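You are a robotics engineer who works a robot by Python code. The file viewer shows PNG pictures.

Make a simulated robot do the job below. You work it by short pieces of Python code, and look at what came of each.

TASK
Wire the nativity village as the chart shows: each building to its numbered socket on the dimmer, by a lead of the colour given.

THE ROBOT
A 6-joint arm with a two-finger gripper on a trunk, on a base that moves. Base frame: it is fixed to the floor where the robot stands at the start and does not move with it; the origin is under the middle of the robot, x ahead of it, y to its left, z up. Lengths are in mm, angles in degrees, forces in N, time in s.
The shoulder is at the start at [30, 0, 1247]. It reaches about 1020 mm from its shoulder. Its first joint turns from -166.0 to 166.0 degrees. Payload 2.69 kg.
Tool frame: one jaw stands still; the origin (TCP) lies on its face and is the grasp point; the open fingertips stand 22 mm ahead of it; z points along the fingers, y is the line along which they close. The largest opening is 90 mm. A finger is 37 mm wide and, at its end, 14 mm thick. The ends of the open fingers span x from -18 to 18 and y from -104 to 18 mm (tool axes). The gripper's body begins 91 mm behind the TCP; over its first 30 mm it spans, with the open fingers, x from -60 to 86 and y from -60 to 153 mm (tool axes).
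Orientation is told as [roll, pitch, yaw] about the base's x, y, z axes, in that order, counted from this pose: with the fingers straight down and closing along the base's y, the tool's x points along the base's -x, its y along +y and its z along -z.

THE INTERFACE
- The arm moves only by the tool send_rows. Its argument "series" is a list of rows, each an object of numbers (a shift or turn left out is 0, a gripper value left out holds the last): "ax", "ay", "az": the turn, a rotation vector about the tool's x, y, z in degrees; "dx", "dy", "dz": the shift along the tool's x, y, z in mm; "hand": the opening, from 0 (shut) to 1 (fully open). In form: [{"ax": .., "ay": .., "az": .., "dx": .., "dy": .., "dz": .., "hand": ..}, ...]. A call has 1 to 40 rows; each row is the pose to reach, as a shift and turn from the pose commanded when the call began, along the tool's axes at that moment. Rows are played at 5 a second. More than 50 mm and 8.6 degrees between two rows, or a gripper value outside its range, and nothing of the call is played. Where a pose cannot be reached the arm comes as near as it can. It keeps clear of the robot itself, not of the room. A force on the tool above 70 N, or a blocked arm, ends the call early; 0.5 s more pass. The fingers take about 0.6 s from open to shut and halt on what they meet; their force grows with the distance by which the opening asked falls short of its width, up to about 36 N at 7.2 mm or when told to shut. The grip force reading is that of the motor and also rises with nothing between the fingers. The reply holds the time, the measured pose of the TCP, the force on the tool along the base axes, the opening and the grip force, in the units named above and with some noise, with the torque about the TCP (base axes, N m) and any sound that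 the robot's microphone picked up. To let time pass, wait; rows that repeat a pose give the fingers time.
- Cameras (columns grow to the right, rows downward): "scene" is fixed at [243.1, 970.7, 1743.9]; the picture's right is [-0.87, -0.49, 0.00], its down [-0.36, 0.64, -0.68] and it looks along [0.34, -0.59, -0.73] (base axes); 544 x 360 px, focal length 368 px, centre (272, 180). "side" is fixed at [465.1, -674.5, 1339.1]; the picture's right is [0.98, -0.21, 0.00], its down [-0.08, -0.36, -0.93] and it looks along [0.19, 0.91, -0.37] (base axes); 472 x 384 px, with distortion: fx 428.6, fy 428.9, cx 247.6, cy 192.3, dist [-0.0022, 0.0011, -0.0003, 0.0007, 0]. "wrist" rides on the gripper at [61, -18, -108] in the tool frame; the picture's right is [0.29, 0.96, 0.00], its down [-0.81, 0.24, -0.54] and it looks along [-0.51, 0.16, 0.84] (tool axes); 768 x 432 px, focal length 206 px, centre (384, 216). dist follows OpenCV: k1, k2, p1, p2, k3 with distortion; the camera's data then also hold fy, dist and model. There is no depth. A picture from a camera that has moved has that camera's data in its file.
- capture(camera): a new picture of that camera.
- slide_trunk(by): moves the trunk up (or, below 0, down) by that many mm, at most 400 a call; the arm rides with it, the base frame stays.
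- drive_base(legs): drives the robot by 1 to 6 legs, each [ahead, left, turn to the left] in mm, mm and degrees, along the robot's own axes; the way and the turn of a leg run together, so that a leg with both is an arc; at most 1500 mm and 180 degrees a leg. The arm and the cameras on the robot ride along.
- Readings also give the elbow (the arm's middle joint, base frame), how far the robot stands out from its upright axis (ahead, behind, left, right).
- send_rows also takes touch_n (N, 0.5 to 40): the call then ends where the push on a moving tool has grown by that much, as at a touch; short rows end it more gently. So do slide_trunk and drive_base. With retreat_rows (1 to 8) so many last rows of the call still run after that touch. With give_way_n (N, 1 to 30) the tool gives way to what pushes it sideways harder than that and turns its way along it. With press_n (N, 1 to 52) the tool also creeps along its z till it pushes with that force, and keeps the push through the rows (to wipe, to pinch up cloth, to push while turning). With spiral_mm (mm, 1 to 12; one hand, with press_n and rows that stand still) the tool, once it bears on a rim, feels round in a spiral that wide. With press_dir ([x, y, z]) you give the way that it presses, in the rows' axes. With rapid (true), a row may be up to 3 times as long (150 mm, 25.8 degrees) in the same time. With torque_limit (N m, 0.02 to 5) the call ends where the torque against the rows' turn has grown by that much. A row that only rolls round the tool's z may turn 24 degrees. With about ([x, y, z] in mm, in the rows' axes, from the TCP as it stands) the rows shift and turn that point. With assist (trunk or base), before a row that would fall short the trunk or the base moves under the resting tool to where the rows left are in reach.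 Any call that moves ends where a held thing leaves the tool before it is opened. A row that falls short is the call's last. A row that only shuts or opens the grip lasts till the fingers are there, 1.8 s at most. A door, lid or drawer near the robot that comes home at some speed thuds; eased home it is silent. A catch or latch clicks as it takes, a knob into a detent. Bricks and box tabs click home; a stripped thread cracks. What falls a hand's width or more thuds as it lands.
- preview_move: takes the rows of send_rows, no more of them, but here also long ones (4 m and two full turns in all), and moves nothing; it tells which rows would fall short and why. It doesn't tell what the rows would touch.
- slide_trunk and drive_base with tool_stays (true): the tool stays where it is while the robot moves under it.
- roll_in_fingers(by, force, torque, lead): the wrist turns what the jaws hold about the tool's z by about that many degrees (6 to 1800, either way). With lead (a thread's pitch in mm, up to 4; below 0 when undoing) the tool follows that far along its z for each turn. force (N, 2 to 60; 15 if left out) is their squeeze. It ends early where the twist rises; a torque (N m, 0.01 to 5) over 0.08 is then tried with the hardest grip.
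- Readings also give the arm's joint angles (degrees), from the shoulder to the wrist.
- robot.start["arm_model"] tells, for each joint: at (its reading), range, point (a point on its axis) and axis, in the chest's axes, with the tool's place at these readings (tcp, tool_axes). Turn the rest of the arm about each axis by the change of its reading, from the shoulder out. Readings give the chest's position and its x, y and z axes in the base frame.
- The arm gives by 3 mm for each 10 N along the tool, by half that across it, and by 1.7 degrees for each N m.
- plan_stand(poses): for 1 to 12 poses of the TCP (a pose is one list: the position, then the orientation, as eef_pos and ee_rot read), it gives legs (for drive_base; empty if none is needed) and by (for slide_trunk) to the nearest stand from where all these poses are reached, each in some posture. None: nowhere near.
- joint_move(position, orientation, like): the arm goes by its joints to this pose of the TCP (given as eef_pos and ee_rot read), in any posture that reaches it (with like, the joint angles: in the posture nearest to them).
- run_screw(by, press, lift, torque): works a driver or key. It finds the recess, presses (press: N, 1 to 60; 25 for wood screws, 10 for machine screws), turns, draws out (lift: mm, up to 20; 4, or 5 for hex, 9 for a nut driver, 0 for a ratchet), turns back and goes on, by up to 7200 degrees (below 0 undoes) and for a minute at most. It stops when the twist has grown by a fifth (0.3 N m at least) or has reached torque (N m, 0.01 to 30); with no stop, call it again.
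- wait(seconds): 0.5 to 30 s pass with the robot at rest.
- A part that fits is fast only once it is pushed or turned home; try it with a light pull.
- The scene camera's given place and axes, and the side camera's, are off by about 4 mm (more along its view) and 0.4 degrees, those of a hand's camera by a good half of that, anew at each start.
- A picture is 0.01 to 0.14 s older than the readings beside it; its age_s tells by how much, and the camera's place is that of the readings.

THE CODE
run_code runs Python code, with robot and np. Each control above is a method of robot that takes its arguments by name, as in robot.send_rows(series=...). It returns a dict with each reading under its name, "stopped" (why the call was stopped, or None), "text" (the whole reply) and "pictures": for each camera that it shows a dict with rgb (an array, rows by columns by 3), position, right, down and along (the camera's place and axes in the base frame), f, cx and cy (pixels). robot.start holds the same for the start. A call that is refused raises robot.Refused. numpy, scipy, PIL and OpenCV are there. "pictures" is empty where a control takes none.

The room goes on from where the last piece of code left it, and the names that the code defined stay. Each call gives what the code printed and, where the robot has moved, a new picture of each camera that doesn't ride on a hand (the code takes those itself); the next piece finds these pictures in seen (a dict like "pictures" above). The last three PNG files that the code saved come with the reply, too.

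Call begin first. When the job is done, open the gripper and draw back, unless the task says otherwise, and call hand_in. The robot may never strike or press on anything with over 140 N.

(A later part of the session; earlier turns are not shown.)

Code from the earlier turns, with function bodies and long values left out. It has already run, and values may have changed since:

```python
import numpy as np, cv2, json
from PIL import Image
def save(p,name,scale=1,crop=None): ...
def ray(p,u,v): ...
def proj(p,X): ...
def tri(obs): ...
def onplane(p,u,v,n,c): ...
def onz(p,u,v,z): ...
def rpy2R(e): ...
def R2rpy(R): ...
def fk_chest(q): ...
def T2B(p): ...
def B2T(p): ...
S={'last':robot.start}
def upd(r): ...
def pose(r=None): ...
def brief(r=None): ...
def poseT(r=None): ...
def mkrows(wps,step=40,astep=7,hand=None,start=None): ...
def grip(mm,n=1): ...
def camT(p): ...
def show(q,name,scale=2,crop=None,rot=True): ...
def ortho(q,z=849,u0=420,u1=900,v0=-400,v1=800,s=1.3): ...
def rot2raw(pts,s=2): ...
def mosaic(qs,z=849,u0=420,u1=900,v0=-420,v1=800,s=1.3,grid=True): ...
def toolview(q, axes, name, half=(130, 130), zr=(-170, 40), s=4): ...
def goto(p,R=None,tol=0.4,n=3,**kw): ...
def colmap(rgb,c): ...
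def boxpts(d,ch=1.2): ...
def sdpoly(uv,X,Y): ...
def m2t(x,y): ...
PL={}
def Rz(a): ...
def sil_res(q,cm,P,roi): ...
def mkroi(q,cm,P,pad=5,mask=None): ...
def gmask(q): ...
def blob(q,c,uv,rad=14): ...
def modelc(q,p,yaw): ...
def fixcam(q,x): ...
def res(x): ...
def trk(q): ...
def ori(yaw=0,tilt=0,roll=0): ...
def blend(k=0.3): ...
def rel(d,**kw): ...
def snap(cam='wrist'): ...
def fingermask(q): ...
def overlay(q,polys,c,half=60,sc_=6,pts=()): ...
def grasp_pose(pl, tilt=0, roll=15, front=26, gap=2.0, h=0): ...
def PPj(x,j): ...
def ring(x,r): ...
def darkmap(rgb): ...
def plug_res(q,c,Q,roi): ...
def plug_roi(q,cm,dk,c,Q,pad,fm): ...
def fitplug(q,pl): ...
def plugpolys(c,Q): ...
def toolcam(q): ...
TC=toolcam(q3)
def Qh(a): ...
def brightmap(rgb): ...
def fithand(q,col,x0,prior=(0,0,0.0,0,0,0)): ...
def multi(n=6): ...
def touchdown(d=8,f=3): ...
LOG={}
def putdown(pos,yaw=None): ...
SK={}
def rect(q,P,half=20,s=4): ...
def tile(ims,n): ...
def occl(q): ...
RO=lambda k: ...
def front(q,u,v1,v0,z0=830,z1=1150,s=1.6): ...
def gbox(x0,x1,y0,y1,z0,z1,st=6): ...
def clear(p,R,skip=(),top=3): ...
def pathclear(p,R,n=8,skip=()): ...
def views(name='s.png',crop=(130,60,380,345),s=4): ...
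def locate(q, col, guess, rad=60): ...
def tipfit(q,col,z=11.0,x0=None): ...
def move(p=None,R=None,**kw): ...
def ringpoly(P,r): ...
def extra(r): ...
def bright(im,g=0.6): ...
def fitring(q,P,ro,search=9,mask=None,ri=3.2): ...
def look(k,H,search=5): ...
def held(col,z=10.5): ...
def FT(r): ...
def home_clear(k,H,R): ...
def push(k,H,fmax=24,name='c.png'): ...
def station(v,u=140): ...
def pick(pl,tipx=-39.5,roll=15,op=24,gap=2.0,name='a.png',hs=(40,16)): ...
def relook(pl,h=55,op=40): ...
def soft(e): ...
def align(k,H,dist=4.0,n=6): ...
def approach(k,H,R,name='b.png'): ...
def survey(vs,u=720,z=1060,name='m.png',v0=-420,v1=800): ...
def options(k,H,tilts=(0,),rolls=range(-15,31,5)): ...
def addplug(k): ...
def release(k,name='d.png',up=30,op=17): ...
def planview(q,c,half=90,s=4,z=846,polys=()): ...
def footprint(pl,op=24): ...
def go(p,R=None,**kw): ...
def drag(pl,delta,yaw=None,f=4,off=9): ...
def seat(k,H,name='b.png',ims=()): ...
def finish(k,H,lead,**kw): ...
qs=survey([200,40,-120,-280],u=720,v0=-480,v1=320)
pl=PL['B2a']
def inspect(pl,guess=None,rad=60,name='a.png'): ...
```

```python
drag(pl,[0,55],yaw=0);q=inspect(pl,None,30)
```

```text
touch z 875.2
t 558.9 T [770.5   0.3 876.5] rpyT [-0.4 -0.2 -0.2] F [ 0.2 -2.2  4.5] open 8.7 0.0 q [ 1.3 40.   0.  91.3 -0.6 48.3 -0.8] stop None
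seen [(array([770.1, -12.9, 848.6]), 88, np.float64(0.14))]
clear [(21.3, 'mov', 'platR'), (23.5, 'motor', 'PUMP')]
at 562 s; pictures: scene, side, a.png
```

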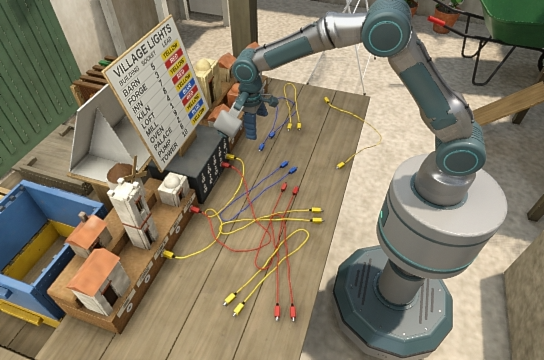

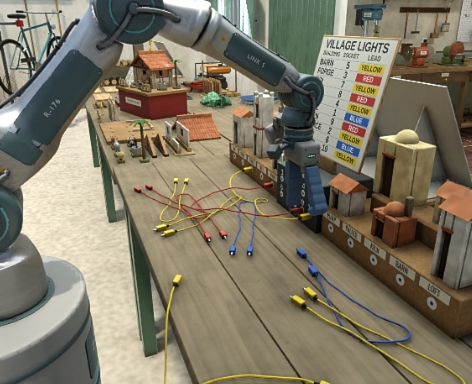

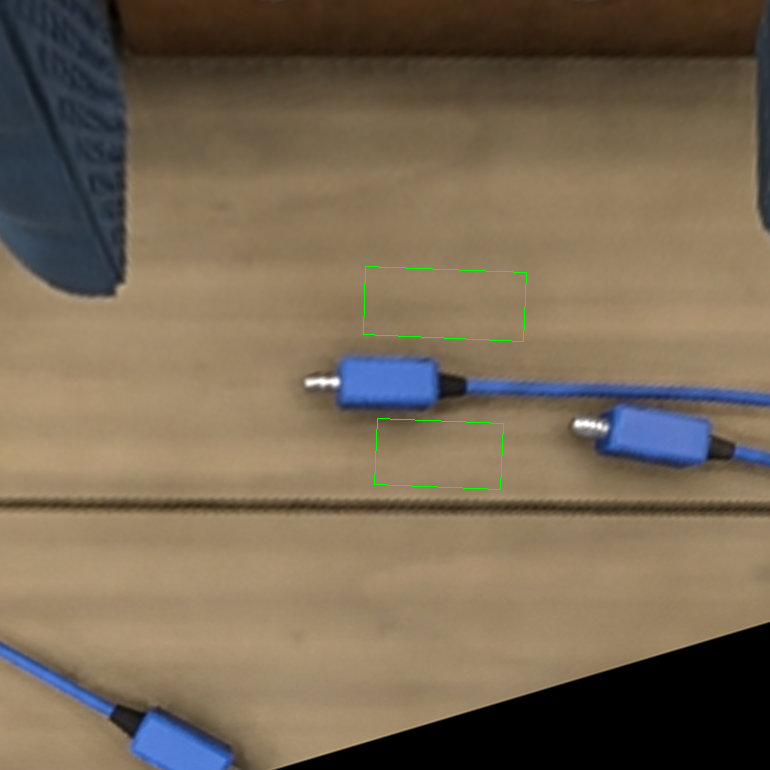

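```python
go([740,-25,950],ori(88,0,15));pick(pl,-39.5);H=held('b');options('PUMP',H,(0,3),(-5,0,5,10,15))
rel([-10,0,15],step=12);move([750,10,892],ori(0,3,2),astep=6)
H=held('b');d=approach('PUMP',H,ori(0,3,2))
```

```text
fit [771.1 -14.  848.6] 88.7 0.188 d [ 1.  -1.1  0. ]
fit [770.1 -13.1 848.6] 90.0 0.232 d [-1.   0.9  0. ]
z 863.1 860.9 trim -1.2 opening 11.4 11.4 35.5
in hand [-15.7  -6.7  10.5  -0.2  -0.2 -15.1] 0.181 tip [-38.7  -6.8  10.4] opening 11.4
PUMP tilt 0 -5:3 block/PUMP | 0:6 block/PUMP | 5:4 block/PUMP | 10:2 block/PUMP | 15:-1 block/PUMP
PUMP tilt 3 -5:5 block/PUMP | 0:7 block/PUMP | 5:6 block/PUMP | 10:4 block/PUMP | 15:3 block/PUMP
in hand [-15.8  -6.6  10.5   0.6  -1.3 -15.5] 0.145 tip [-38.7  -6.4  10. ] opening 11.6
clear at home [(5.8, 'block', 'PUMP'), (17.9, 'block', 'PUMPr')]
ring (array([867.1,  19.8, 878.2]), np.float64(0.9507454412845915), np.float64(0.9544885177453027)) d [12.4  2.  -1.4]
 align [ 6.2  0.4 -1. ] 0.95
 align [3.1 0.9 0.2] 0.93
 align [3.6 0.1 0.7] 0.93
touch True d [2.  0.5 0.7] eq 3.2 0.91 F [-1.4 -0.5 -0.3] op 11.6
 align [2.8 0.1 2.3] 0.92
 align [2.5 0.3 0.6] 0.92
touch True d [0.3 1.1 1.3] eq 1.6 0.89 F [-2.1  0.9  0.6] op 11.6
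at 588 s; pictures: scene, side, a.png, b.png
```

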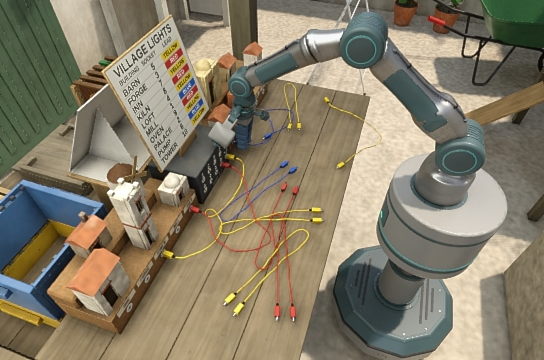

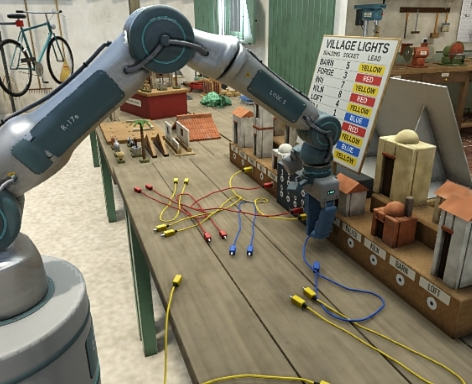

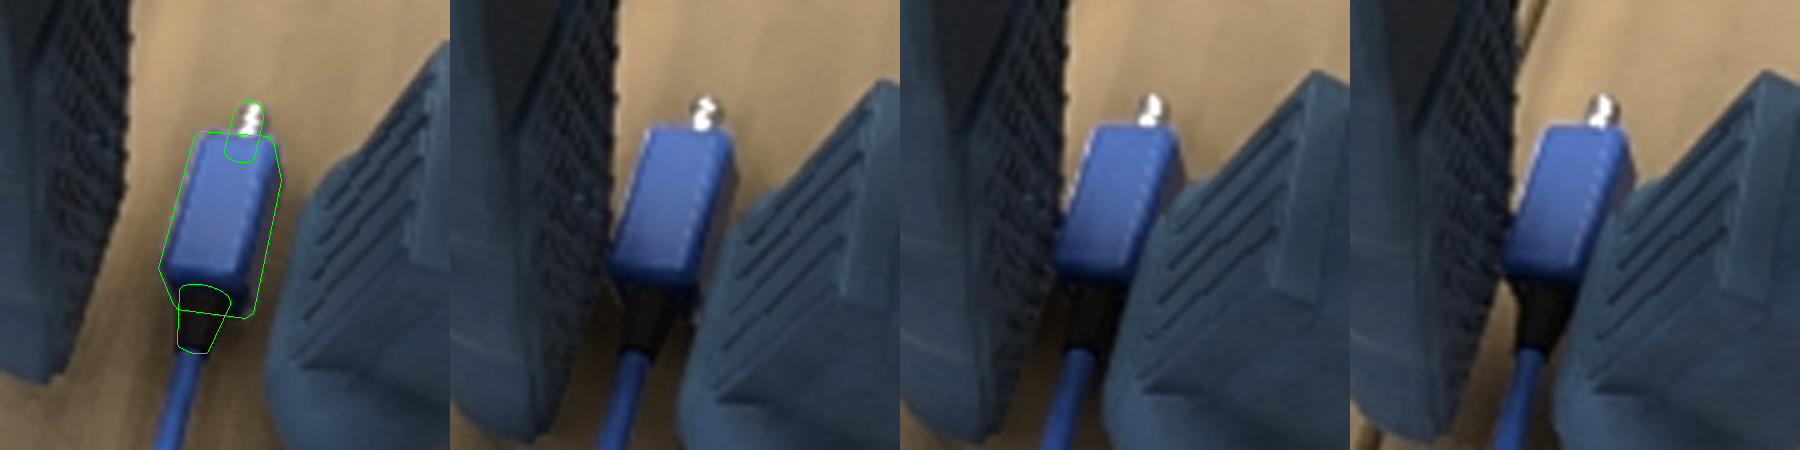

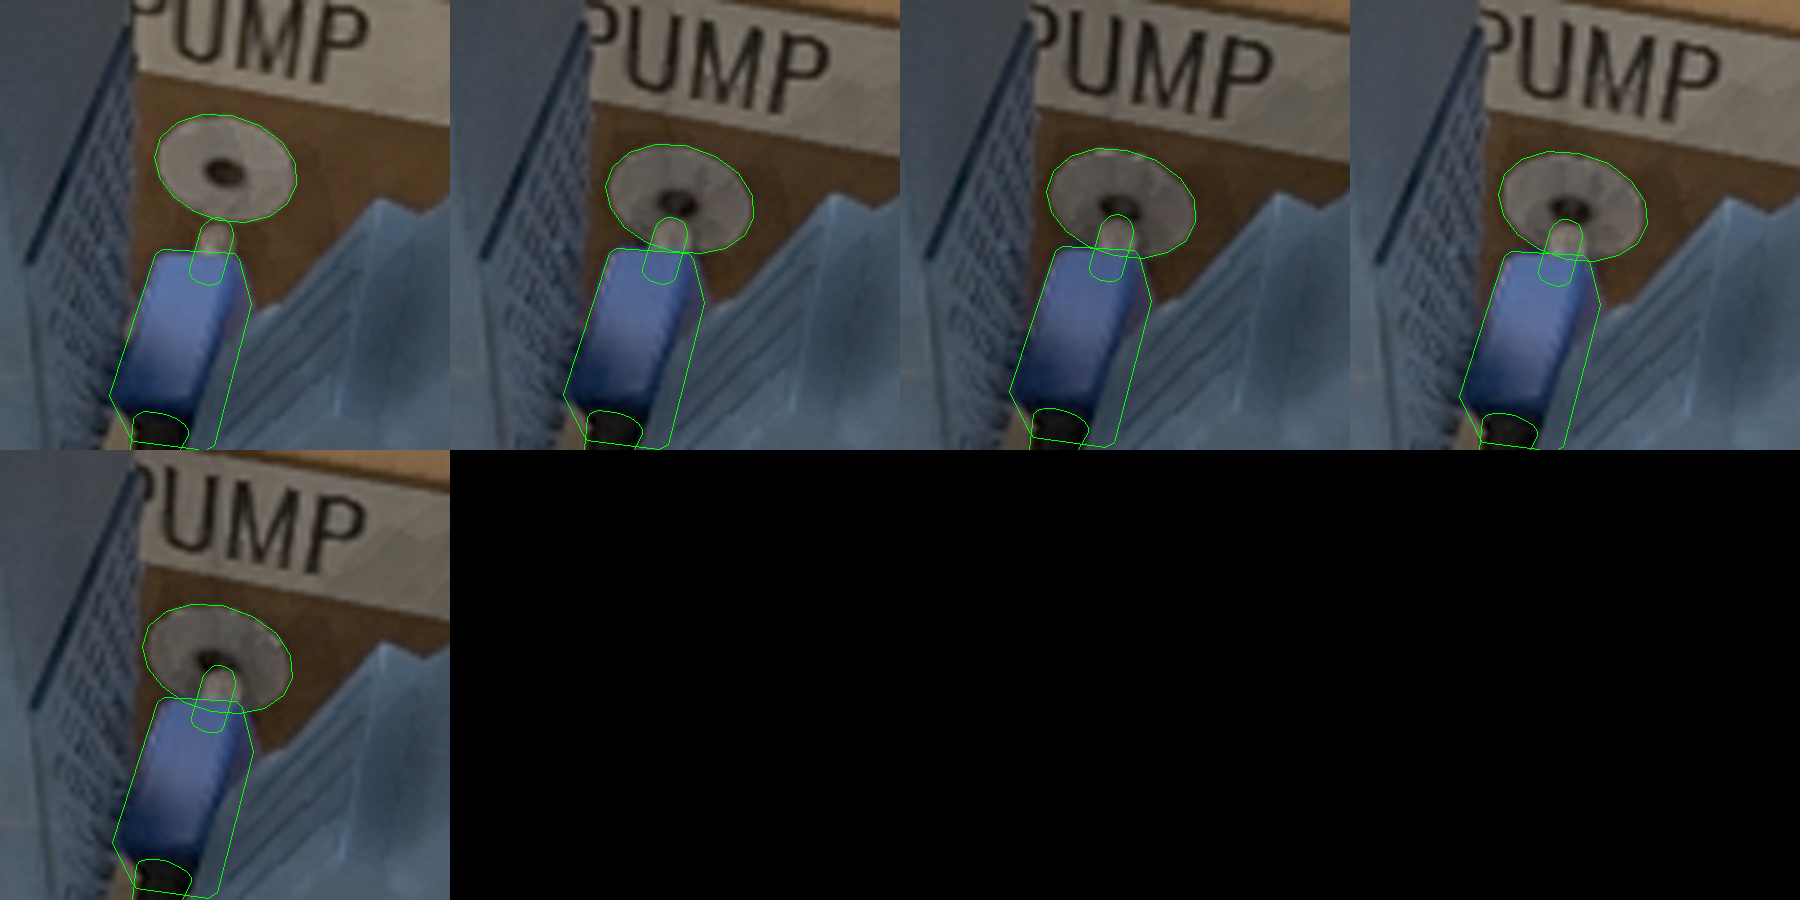

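```python
def nudge(k,H,name='b.png'):
    ims=[]
    for j in range(5):
        d,im,f,q=look(k,H,4);eq=d[2]+1.25*min(d[0],3);ims.append(im);print('at touch',d,round(eq,1),round(f[1],2),FT(S['last']))
        if d[0]<-2 or (abs(d[1])<0.9 and -1.4<eq<1.1): H['dz']=0;break
        rel([-2,0,0],k=0,margin=None);rel([0,soft(d[1]),soft(eq) if abs(eq)>0.8 else 0],k=0,margin=None,rep=1)
        rel([5,0,0],step=1,touch_n=3.5,k=0,margin=None)
    else: H['dz']=None
    Image.fromarray(tile(ims,min(4,len(ims)))).save(name)
nudge('PUMP',H);finish('PUMP',H,'B2a')
```

```text
at touch [0.3 1.1 1.3] 1.6 0.89 [-2.1  0.9  0.6]
at touch [-0.  -0.3  0.2] 0.2 0.9 [-0.7 -0.2  1.7]
push -0.3:2/1/2 0.9:2/2/2 1.2:4/1/1 1.9:5/2/2 3.5:7/-0/2 3.6:6/1/3 3.4:10/1/3 3.9:13/-0/1 7.6:9/0/0 8.5:10/-0/-0 ['heard: snap'] 8.6:12/0/3 8.7:16/2/4 8.8:19/1/4 op 11.6 snapped True
pull [ 4.8 -1.1 -1.1] depth 8.6 []
PUMP done
at 604 s; pictures: scene, side, b.png, c.png, d.png
```

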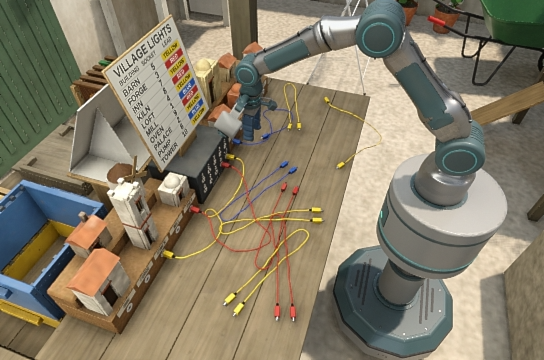

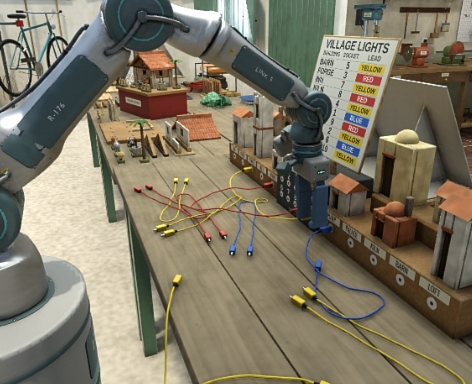

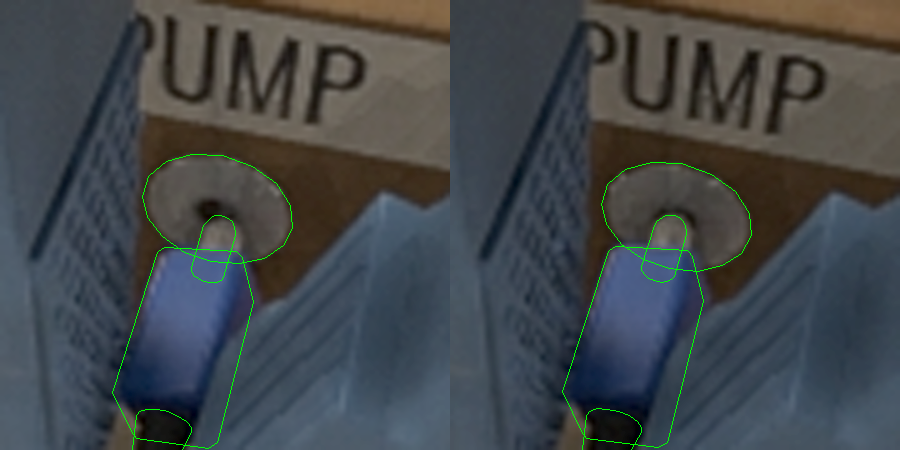

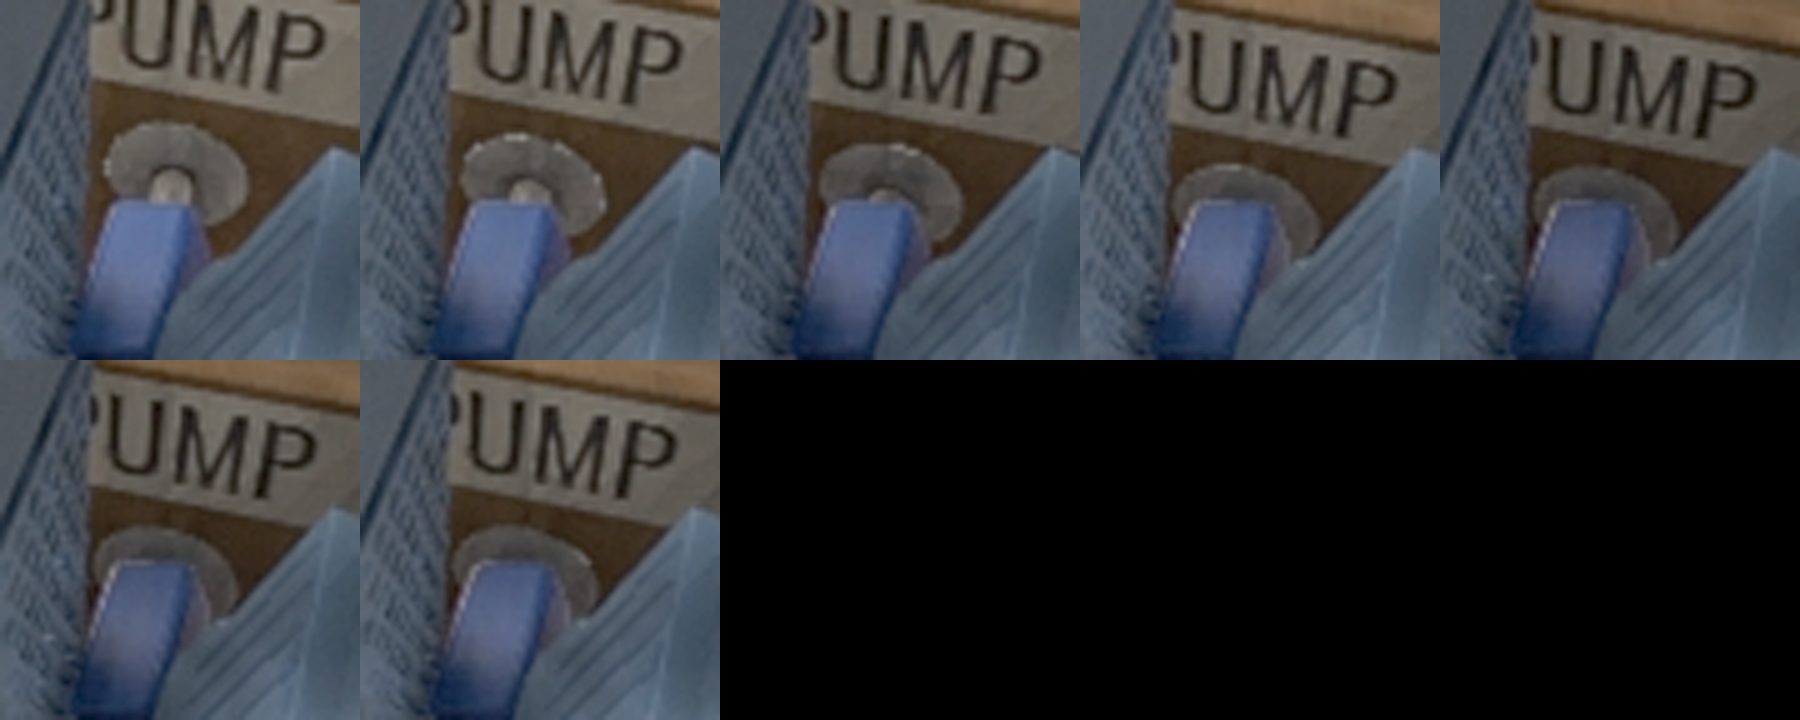

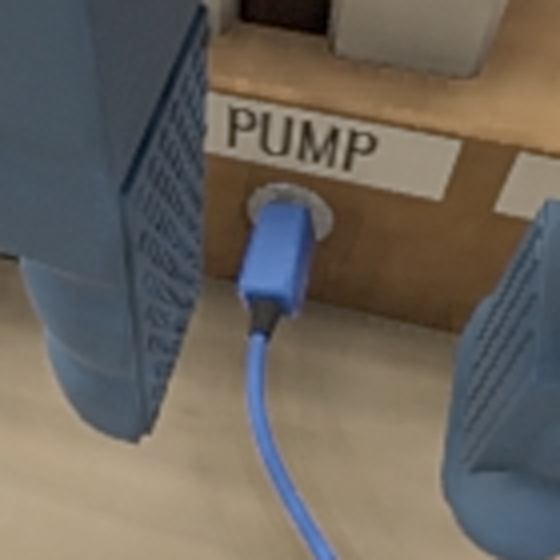

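```python
def approach(k,H,R,name='b.png'):
    print('clear at home',home_clear(k,H,R))
    move(SK[k]+[-40,0,3]-R@H['tip'],R,step=20,astep=6);move(SK[k]+[-13,0,0.5]-R@H['tip'],step=10,k=0.5)
    d,im,f,q=look(k,H,8);print('ring',f,'d',d)
    if f is None or f[1]<0.7: Image.fromarray(im).save(name);raise RuntimeError('ring not found')
    SK[k][1:]=0.5*(SK[k][1:]+f[0][1:])
    rel([d[0]-6,soft(d[1]),soft(d[2])],k=0,rep=1)
    d,im2=align(k,H,5.0,4)
    r=rel([d[0]+3,0,0],step=1,touch_n=3.5,k=0,margin=0)
    nudge(k,H,name,[im])
def nudge(k,H,name='b.png',ims=()):
    ims=list(ims)
    for j in range(6):
        d,im,f,q=look(k,H,4);eq=d[2]+1.25*min(d[0],3.5);ims.append(im);print('at touch',d,round(eq,1),round(f[1],2),FT(S['last']),S['last']['opening'])
        if d[0]<-2 or (abs(d[1])<0.95 and -1.4<eq<1.2): H['dz']=0;break
        rel([-2,0,0],k=0,margin=None);rel([0,soft(d[1]),soft(eq) if abs(eq)>0.8 else 0],k=0,margin=None,rep=1)
        rel([max(5,d[0]+4),0,0],step=1,touch_n=3.5,k=0,margin=None)
    else: H['dz']=None
    Image.fromarray(tile(ims[:1]+ims[1:][-3:],min(4,len(ims)))).save(name)
dd=SK['PUMP']-[867.1,18.3,878.2];print(dd)
for k in('PALACE','KILN','BARN','LOFT'): SK[k]+=[-1.4,1,1.5]
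pl=PL['B2b'];rel([-10,0,25]);q=inspect(pl,[755,-90],30)
```

```text
[-1.4  0.   1.8]
seen [(array([776.2, -73.4, 848.6]), 53, np.float64(0.26))]
clear [(29.1, 'motor', 'KILN'), (29.4, 'mov', 'platR')]
at 606 s; pictures: scene, side, a.png
```

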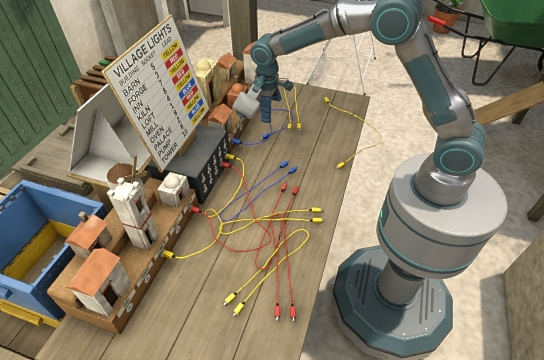

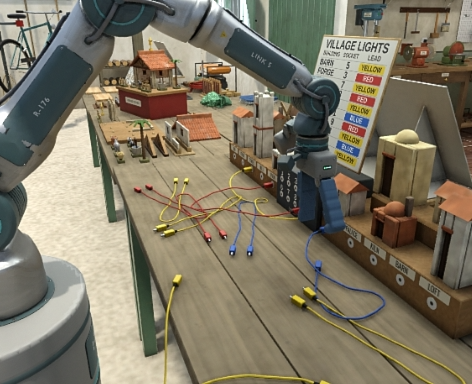

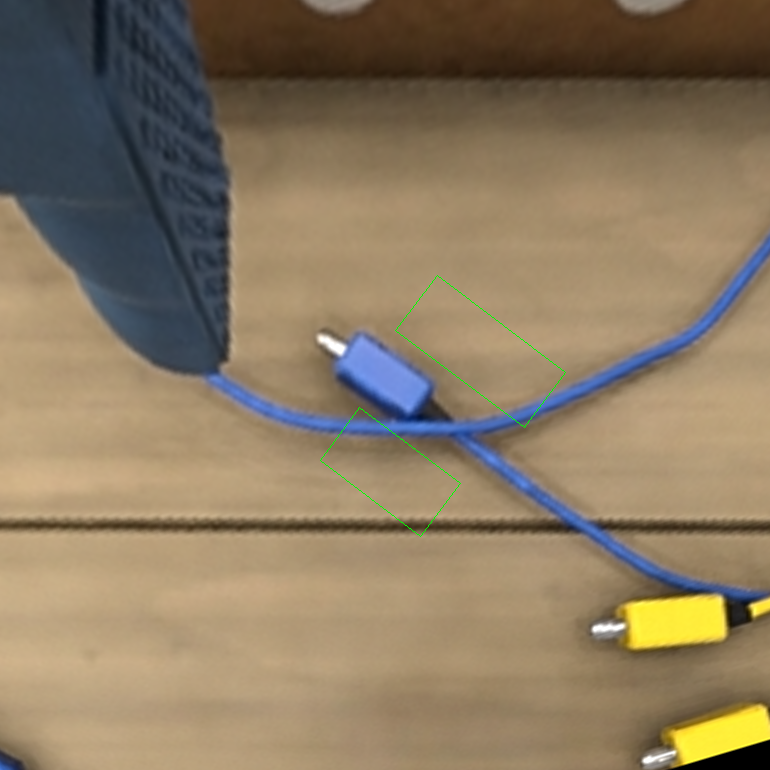

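```python
drag(pl,[32,16],yaw=0,off=9);q=inspect(pl,None,30)
```

```text
touch z 873.2
t 613.2 T [810.8 -58.6 874.5] rpyT [-0.4  0.3  0.1] F [-2.8 -0.6  3.6] open 8.3 0.1 q [ 6.5 45.7  0.  80.2 -0.4 54.1 -6.3] stop None
seen [(array([799.9, -61.3, 848.6]), 47, np.float64(0.16))]
clear [(10.2, 'motor', 'KILN'), (10.6, 'mov', 'platR')]
at 615 s; pictures: scene, side, a.png
```

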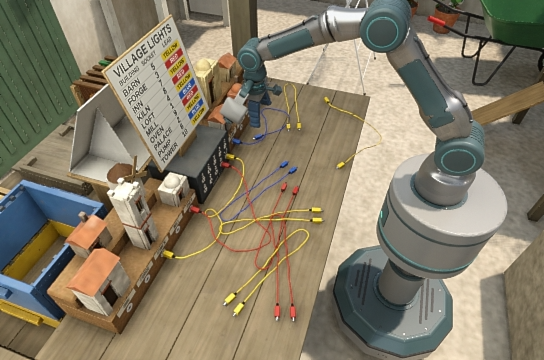

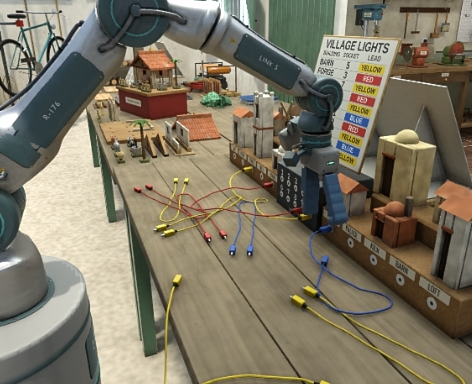

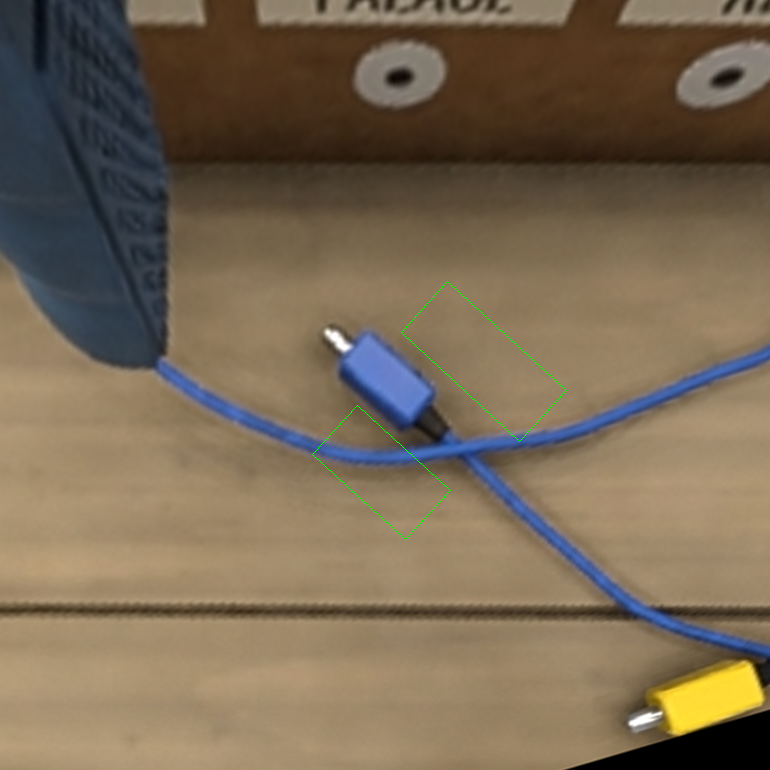

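```python
R=ori(0,0,-4);go([815,-37,905],R,hand=6/90)
r=move([815,-37,867],step=2,touch_n=3);print(r['stopped'],poseT()[0])
r=move([765,-37,867],step=6,touch_n=5,k=0);print(r['stopped'])
r=move([752,-55,867],step=6,touch_n=5,k=0);print(r['stopped'])
rel([4,3,35],step=15,k=0);q=inspect(pl,None,30)
```

```text
Traceback (most recent call last):
  File "code67", line 3, in <module>
    r=move([815,-37,867],step=2,touch_n=3);print(r['stopped'],poseT()[0])
  File "code33", line 5, in move
    r=_mv(p,R,**kw)
  File "code29", line 11, in move
    if c[0]<margin: raise RuntimeError('clearance %s at %s'%(c,p))
                    ^^^^^^^^^^^^^^^^^^^^^^^^^^^^^^^^^^^^^^^^^^^^^^
RuntimeError: clearance (1.0, 'big', 'dimmer') at [815. -37. 867.]
at 616 s; pictures: scene, side
```

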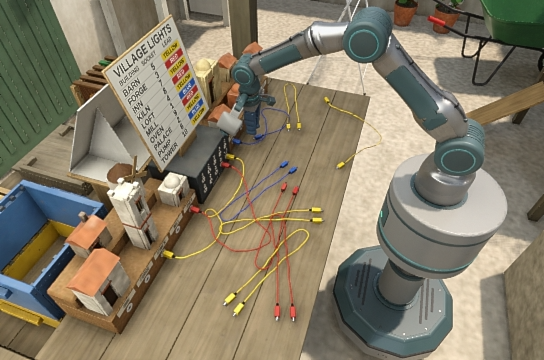

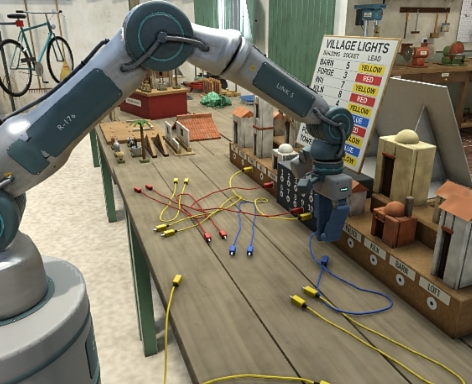

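```python
R=ori(10,0,-2);print(clear(np.array([815,-35,867.]),R));move([815,-35,905],R)
r=move([815,-35,867],step=2,touch_n=3);print(r['stopped'],poseT()[0])
r=move([765,-39,867],step=6,touch_n=5,k=0);print(r['stopped'])
r=move([752,-57,867],step=6,touch_n=5,k=0);print(r['stopped'])
rel([4,3,35],step=15,k=0);q=inspect(pl,None,30)
```

```text
[(15.3, 'big', 'dimmer'), (20.6, 'block', 'PUMP'), (24.4, 'mov', 'platR')]
None [815.7 -35.  866.1]
None
None
seen [(array([799.4, -61. , 848.6]), 45, np.float64(0.11))]
clear [(12.8, 'motor', 'KILN'), (13.2, 'mov', 'platR')]
at 627 s; pictures: scene, side, a.png
```

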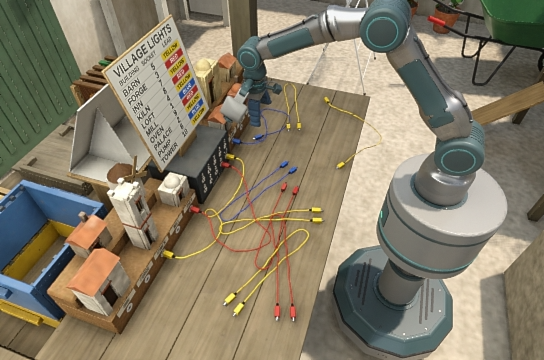

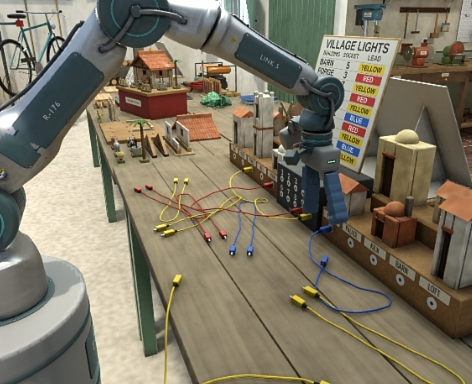

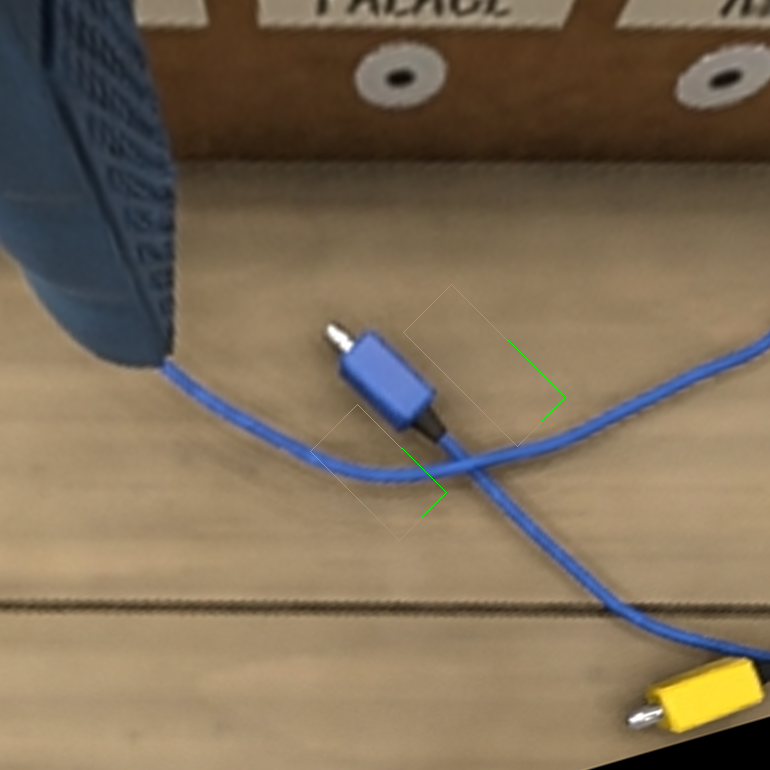

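```python
def pick(pl,tipx=-39.5,roll=15,op=24,gap=2.0,name='a.png',hs=(40,16),slide=0):
    ims=[];front=-tipx-10.5
    for h in hs:
        p,R=grasp_pose(pl,0,roll,front,gap);move(p+[0,0,h],R,hand=op/90,k=0.5);q=snap();f=fitplug(q,pl)
        print('fit',f[0],round(f[1],1),round(f[2],3),'d',f[0]-pl['p'])
        if f[2]>0.3 or np.linalg.norm(f[0]-pl['p'])>12:
            Image.fromarray(overlay(q,plugpolys(f[0],Rz(f[1])),proj(q,f[0]),100,5)).save(name);raise RuntimeError('poor fit')
        pl['p'],pl['yaw']=f[:2]
    ims.append(overlay(q,plugpolys(f[0],Rz(f[1])),proj(q,f[0]),45,5))
    S['cmd']=(q['tcp'],S['cmd'][1])
    p,R=grasp_pose(pl,0,roll,front,gap);move(p+[0,0,hs[-1]],R,k=0)
    if slide:
        p2,R2=grasp_pose(pl,0,3,front,gap+1);fw=Rz(pl['yaw'])[:,0]*slide
        move(p2+[0,0,hs[-1]],R2,k=0);move(p2+fw+[0,0,hs[-1]],R2,k=0,step=15)
        r=move(p2+fw+[0,0,2],step=2,touch_n=4,k=0);print('down',r['stopped'] is not None,poseT()[0][2])
        r=move(p2+[0,0,2],step=4,touch_n=5,k=0);print('slid',r['stopped'] is not None)
        move(p+[0,0,4],R,k=0,astep=4,touch_n=6)
    r=move(p+[0,0,-2],step=1.5,touch_n=3);z1=poseT()[0][2]
    if z1>868: brief();Image.fromarray(overlay(snap(),[],proj(TC,[-17,-7,12]),80,5)).save(name);raise RuntimeError('touched too high')
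    x,e=fithand(snap(),pl['c'],[tipx+23,-9,14.3,0,0,-roll],(0,0,10,0.05,1,1));ex=x[0]-23-tipx
    if abs(ex)>1 and abs(ex)<8 and e<0.27: rel([0,0,1],k=0);rel(S['cmd'][1][:,0]*ex,k=0)
    grip(15);touchdown(8);z2=poseT()[0][2]
    c=proj(TC,[-17,-7,12]);q=snap();ims.append(overlay(q,[],c,45,5));LOG['pre']=q
    if z2>863.3: Image.fromarray(overlay(q,[],c,80,5)).save(name);raise RuntimeError('second touch too high %s'%z2)
    grip(0,2);o1=S['last']['opening'];q=snap();ims.append(overlay(q,[],c,45,5));LOG['shut']=q
    try:
        rel([0,0,10],step=4,k=0);rel([0,0,6],k=0);upd(robot.wait(seconds=2))
    finally:
        q=snap();ims.append(overlay(q,[],c,45,5));LOG['held']=q
        print('z',z1,z2,'trim',round(ex,1),'opening',o1,S['last']['opening'],S['last']['finger_force'])
        Image.fromarray(np.hstack(ims)).save(name)
    assert S['last']['opening']>9 and S['last']['finger_force']>25,'not held'
p2,R2=grasp_pose(pl,0,3,28,3);print(clear(p2+Rz(pl['yaw'])[:,0]*29,R2))
go([770,-70,940],ori(45,0,15));pick(pl,-38.5,slide=29,hs=(40,22));H=held('b')
```

```text
[(4.3, 'mov', 'platR'), (28.2, 'mov', 'KILN'), (29.8, 'block', 'PUMP')]
fit [801.2 -61.4 848.6] 45.1 0.198 d [ 1.8 -0.4  0. ]
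fit [800.8 -60.7 848.6] 47.6 0.24 d [-0.4  0.7  0. ]
down False 862.7
slid False
z 865.2 860.3 trim 0.3 opening 11.6 11.6 35.6
in hand [-13.8  -7.1  10.5  -1.7  -0.8 -16.5] 0.204 tip [-36.8  -7.8  10.2] opening 11.6
at 646 s; pictures: scene, side, a.png
```

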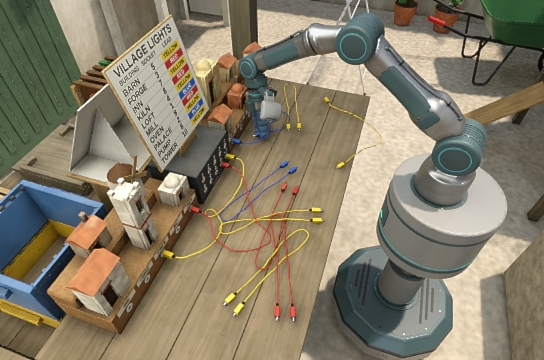

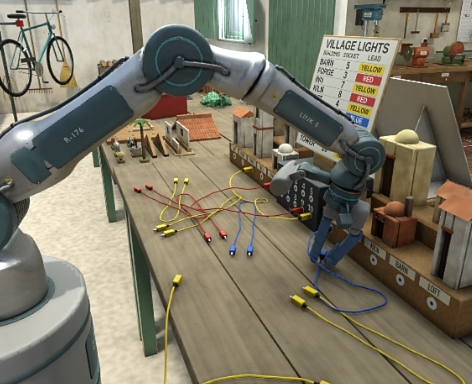

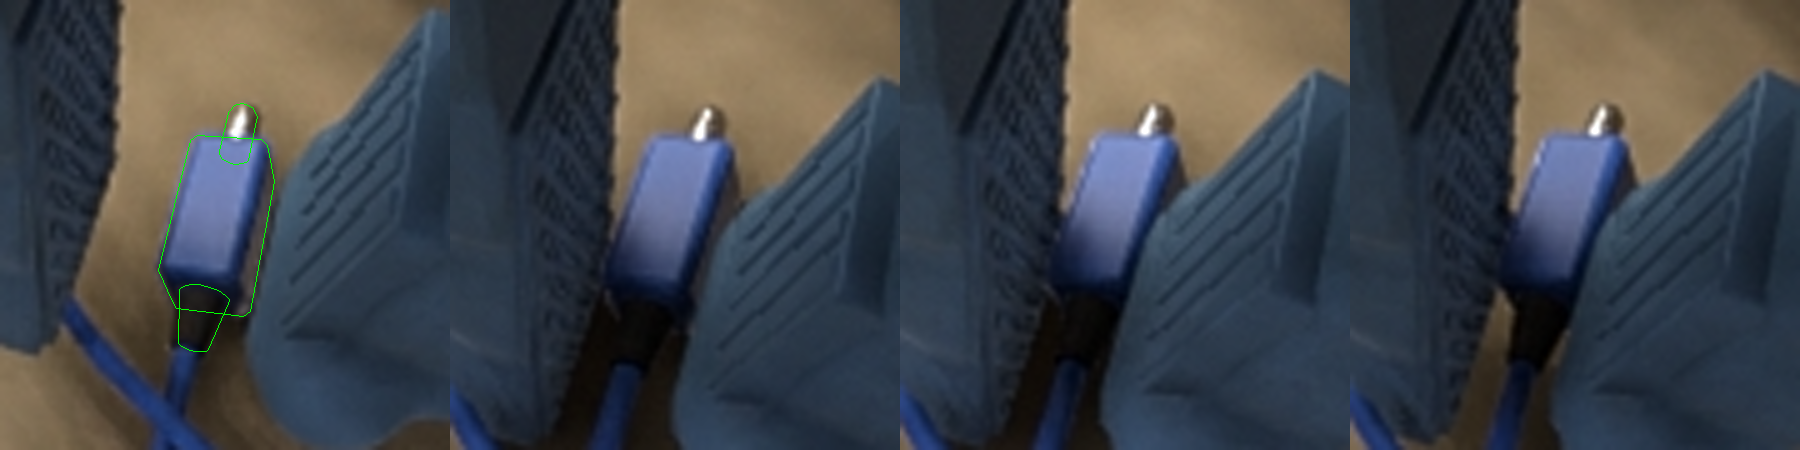

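```python
def carry(p,R=None,f=5,**kw):
    r=move(p,R,touch_n=f,step=kw.pop('step',20),astep=6,**kw)
    if r['stopped']: brief();raise RuntimeError('pull on the lead')
    return r
def sideview(name='s.png',crop=(130,150,472,384),s=4):
    q=snap('side');show(q,name,s,crop,False)
carry([780,-70,950]);carry([720,-20,950],ori(45,0,5));carry([720,90,935],ori(40,0,5));brief();sideview();views('t.png',(170,70,380,290),5)
```

```text
t 658.4 T [720.2  90.4 935.5] rpyT [ 5.1 -0.2 39.8] F [ 0.3 -0.4 -0.6] open 11.6 36.2 q [ -5.8  31.3   0.   96.7   5.2  54.5 -37.2] stop None
at 659 s; pictures: scene, side, s.png, t.png
```

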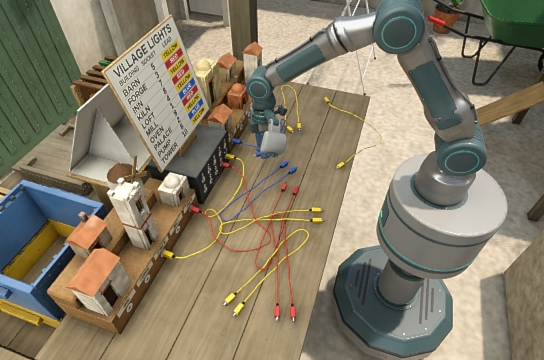

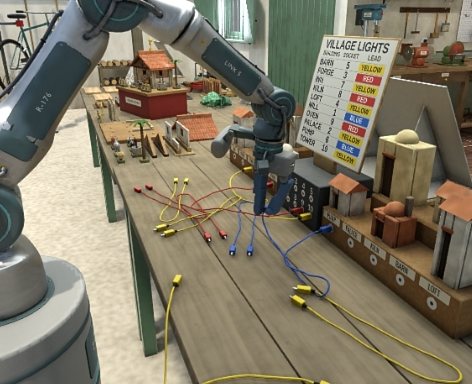

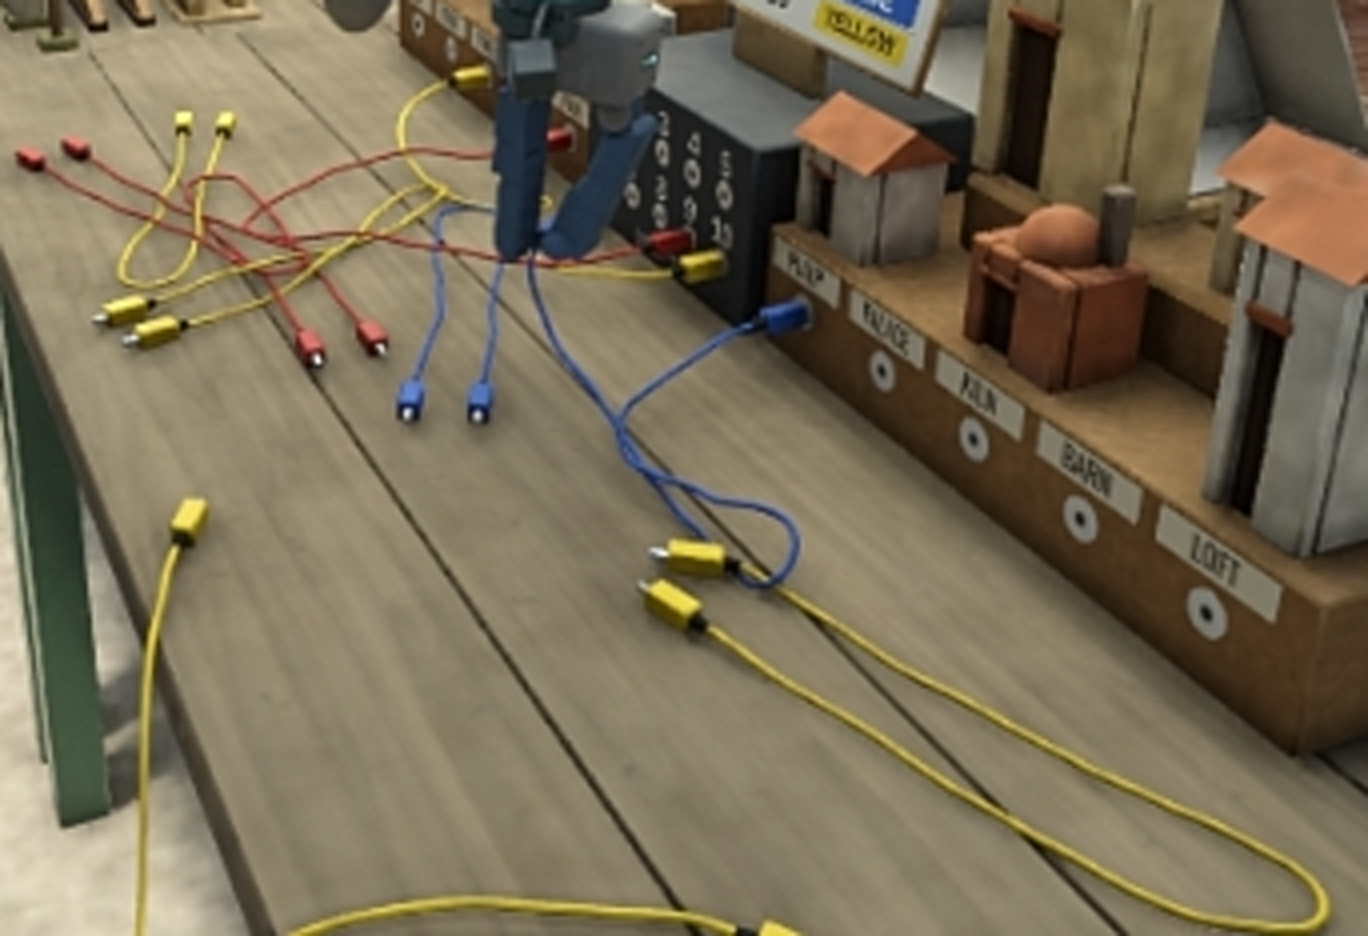

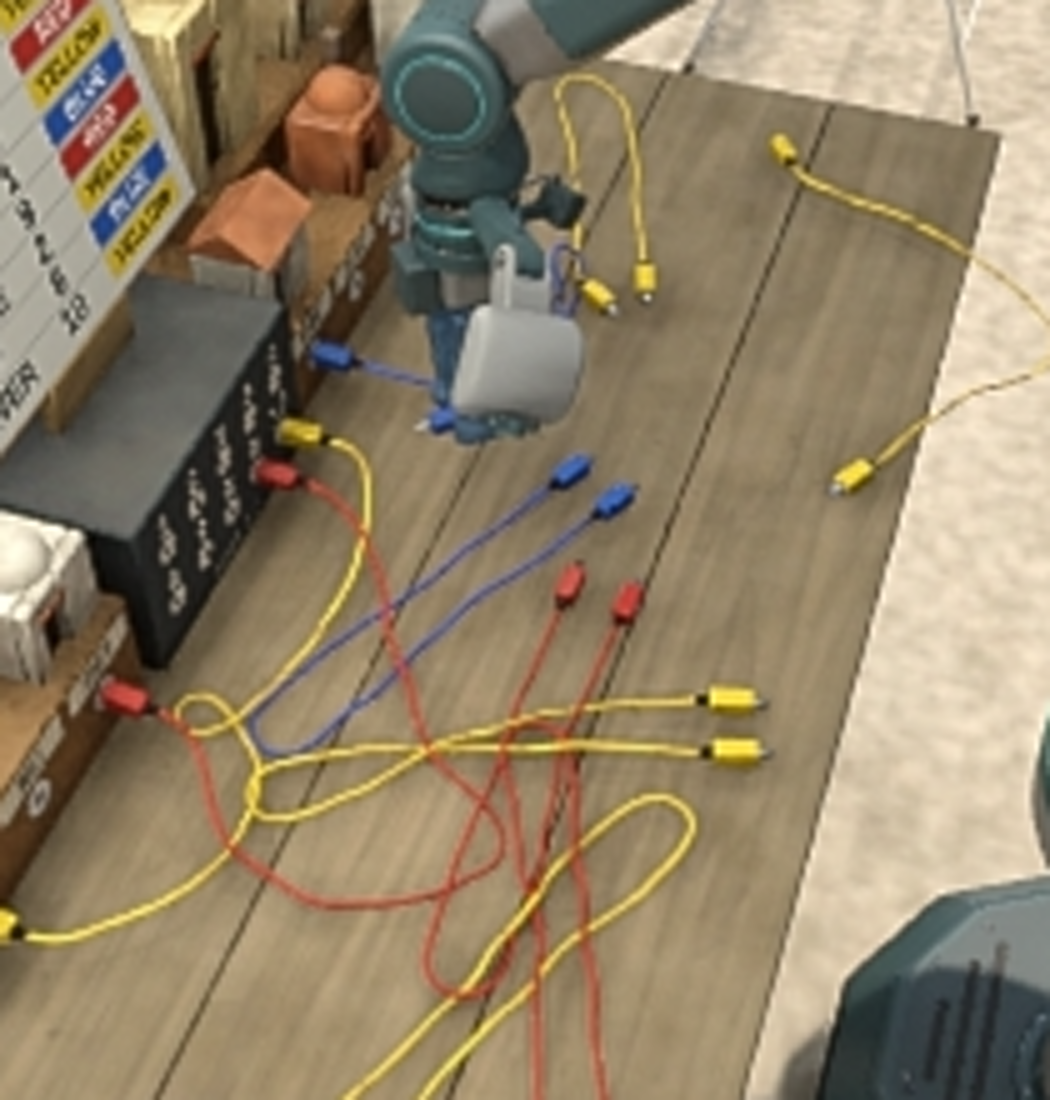

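```python
carry([730,200,930],ori(20,0,5));carry([760,262,900],ori(0,0,8));brief();sideview();H=held('b');options('6',H,(0,),(0,5,10,15))
```

```text
t 667.1 T [759.9 261.4 899.4] rpyT [ 7.8 -0.3  0.1] F [-0.2 -0.6  0.3] open 11.6 35.8 q [-19.9  41.6   0.   84.2   9.3  51.5  14.1] stop None
in hand [-13.8  -6.9  10.5  -1.2  -1.2 -16.2] 0.232 tip [-36.8  -7.4  10. ] opening 11.6
6 tilt 0 0:7 big/OVENd | 5:12 block/dimmer | 10:10 block/dimmer | 15:8 block/dimmer
at 667 s; pictures: scene, side, s.png
```

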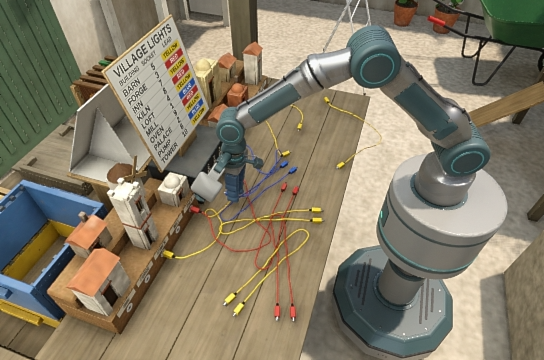

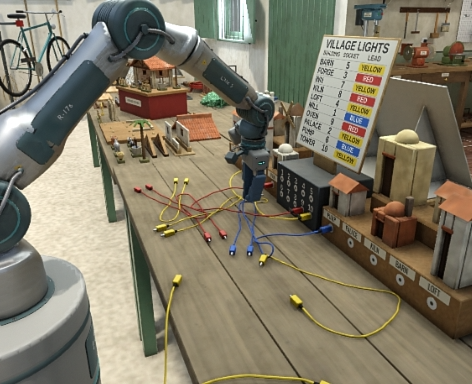

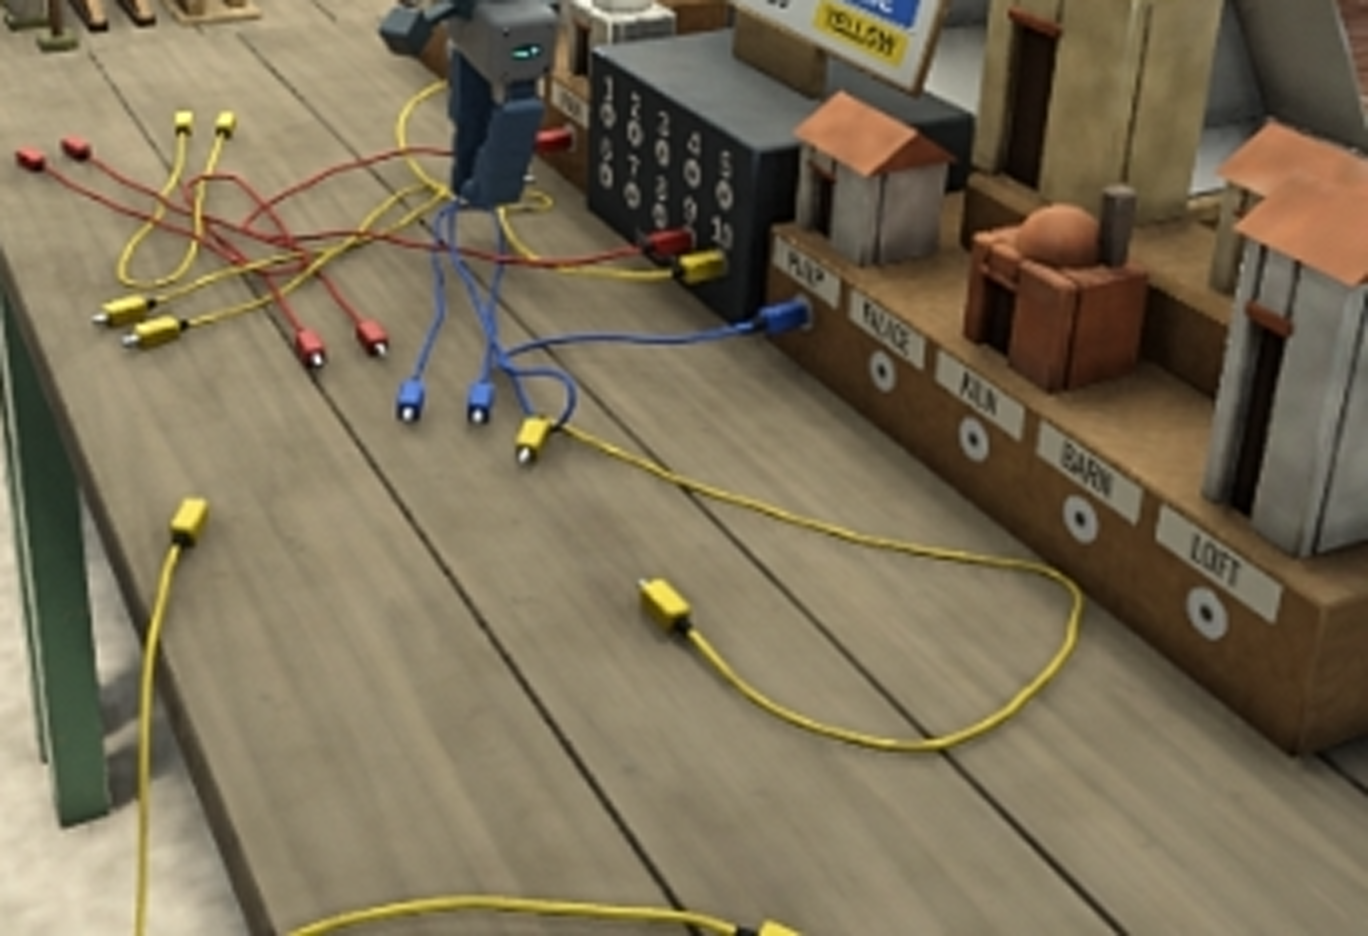

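```python
for k in '12345678': SK[k]+=[-1.0,0.5,1.0]
approach('6',H,ori(0,0,8));finish('6',H,'B2b')
```

```text
clear at home [(9.3, 'motor', 'dimmer'), (12.2, 'block', 'dimmer')]
ring (array([855.5, 260.1, 881.2]), np.float64(0.9328051084432889), np.float64(1.0)) d [12.6  0.   0.4]
 align [5.7 0.2 0.6] 0.91
at touch [-1.4  0.4 -0.1] -1.8 0.91 [-1.5  0.1  0.7] 11.6
at touch [-0.9  0.4 -0.3] -1.4 0.93 [-1.3  0.4  2.9] 11.6
at touch [-3.3 -0.3  3.1] -1.0 0.87 [-3.3 -0.6 -0.5] 11.6
push 4.4:6/-1/2 4.0:6/1/0 5.2:9/-0/0 5.7:10/-0/0 7.7:8/-0/0 9.5:9/1/1 ['heard: snap'] 10.0:10/1/1 9.8:14/0/2 9.9:18/-1/1 op 11.6 snapped True
pull [ 5.4 -0.6 -1.8] depth 9.7 []
6 done
at 690 s; pictures: scene, side, b.png, c.png, d.png
```

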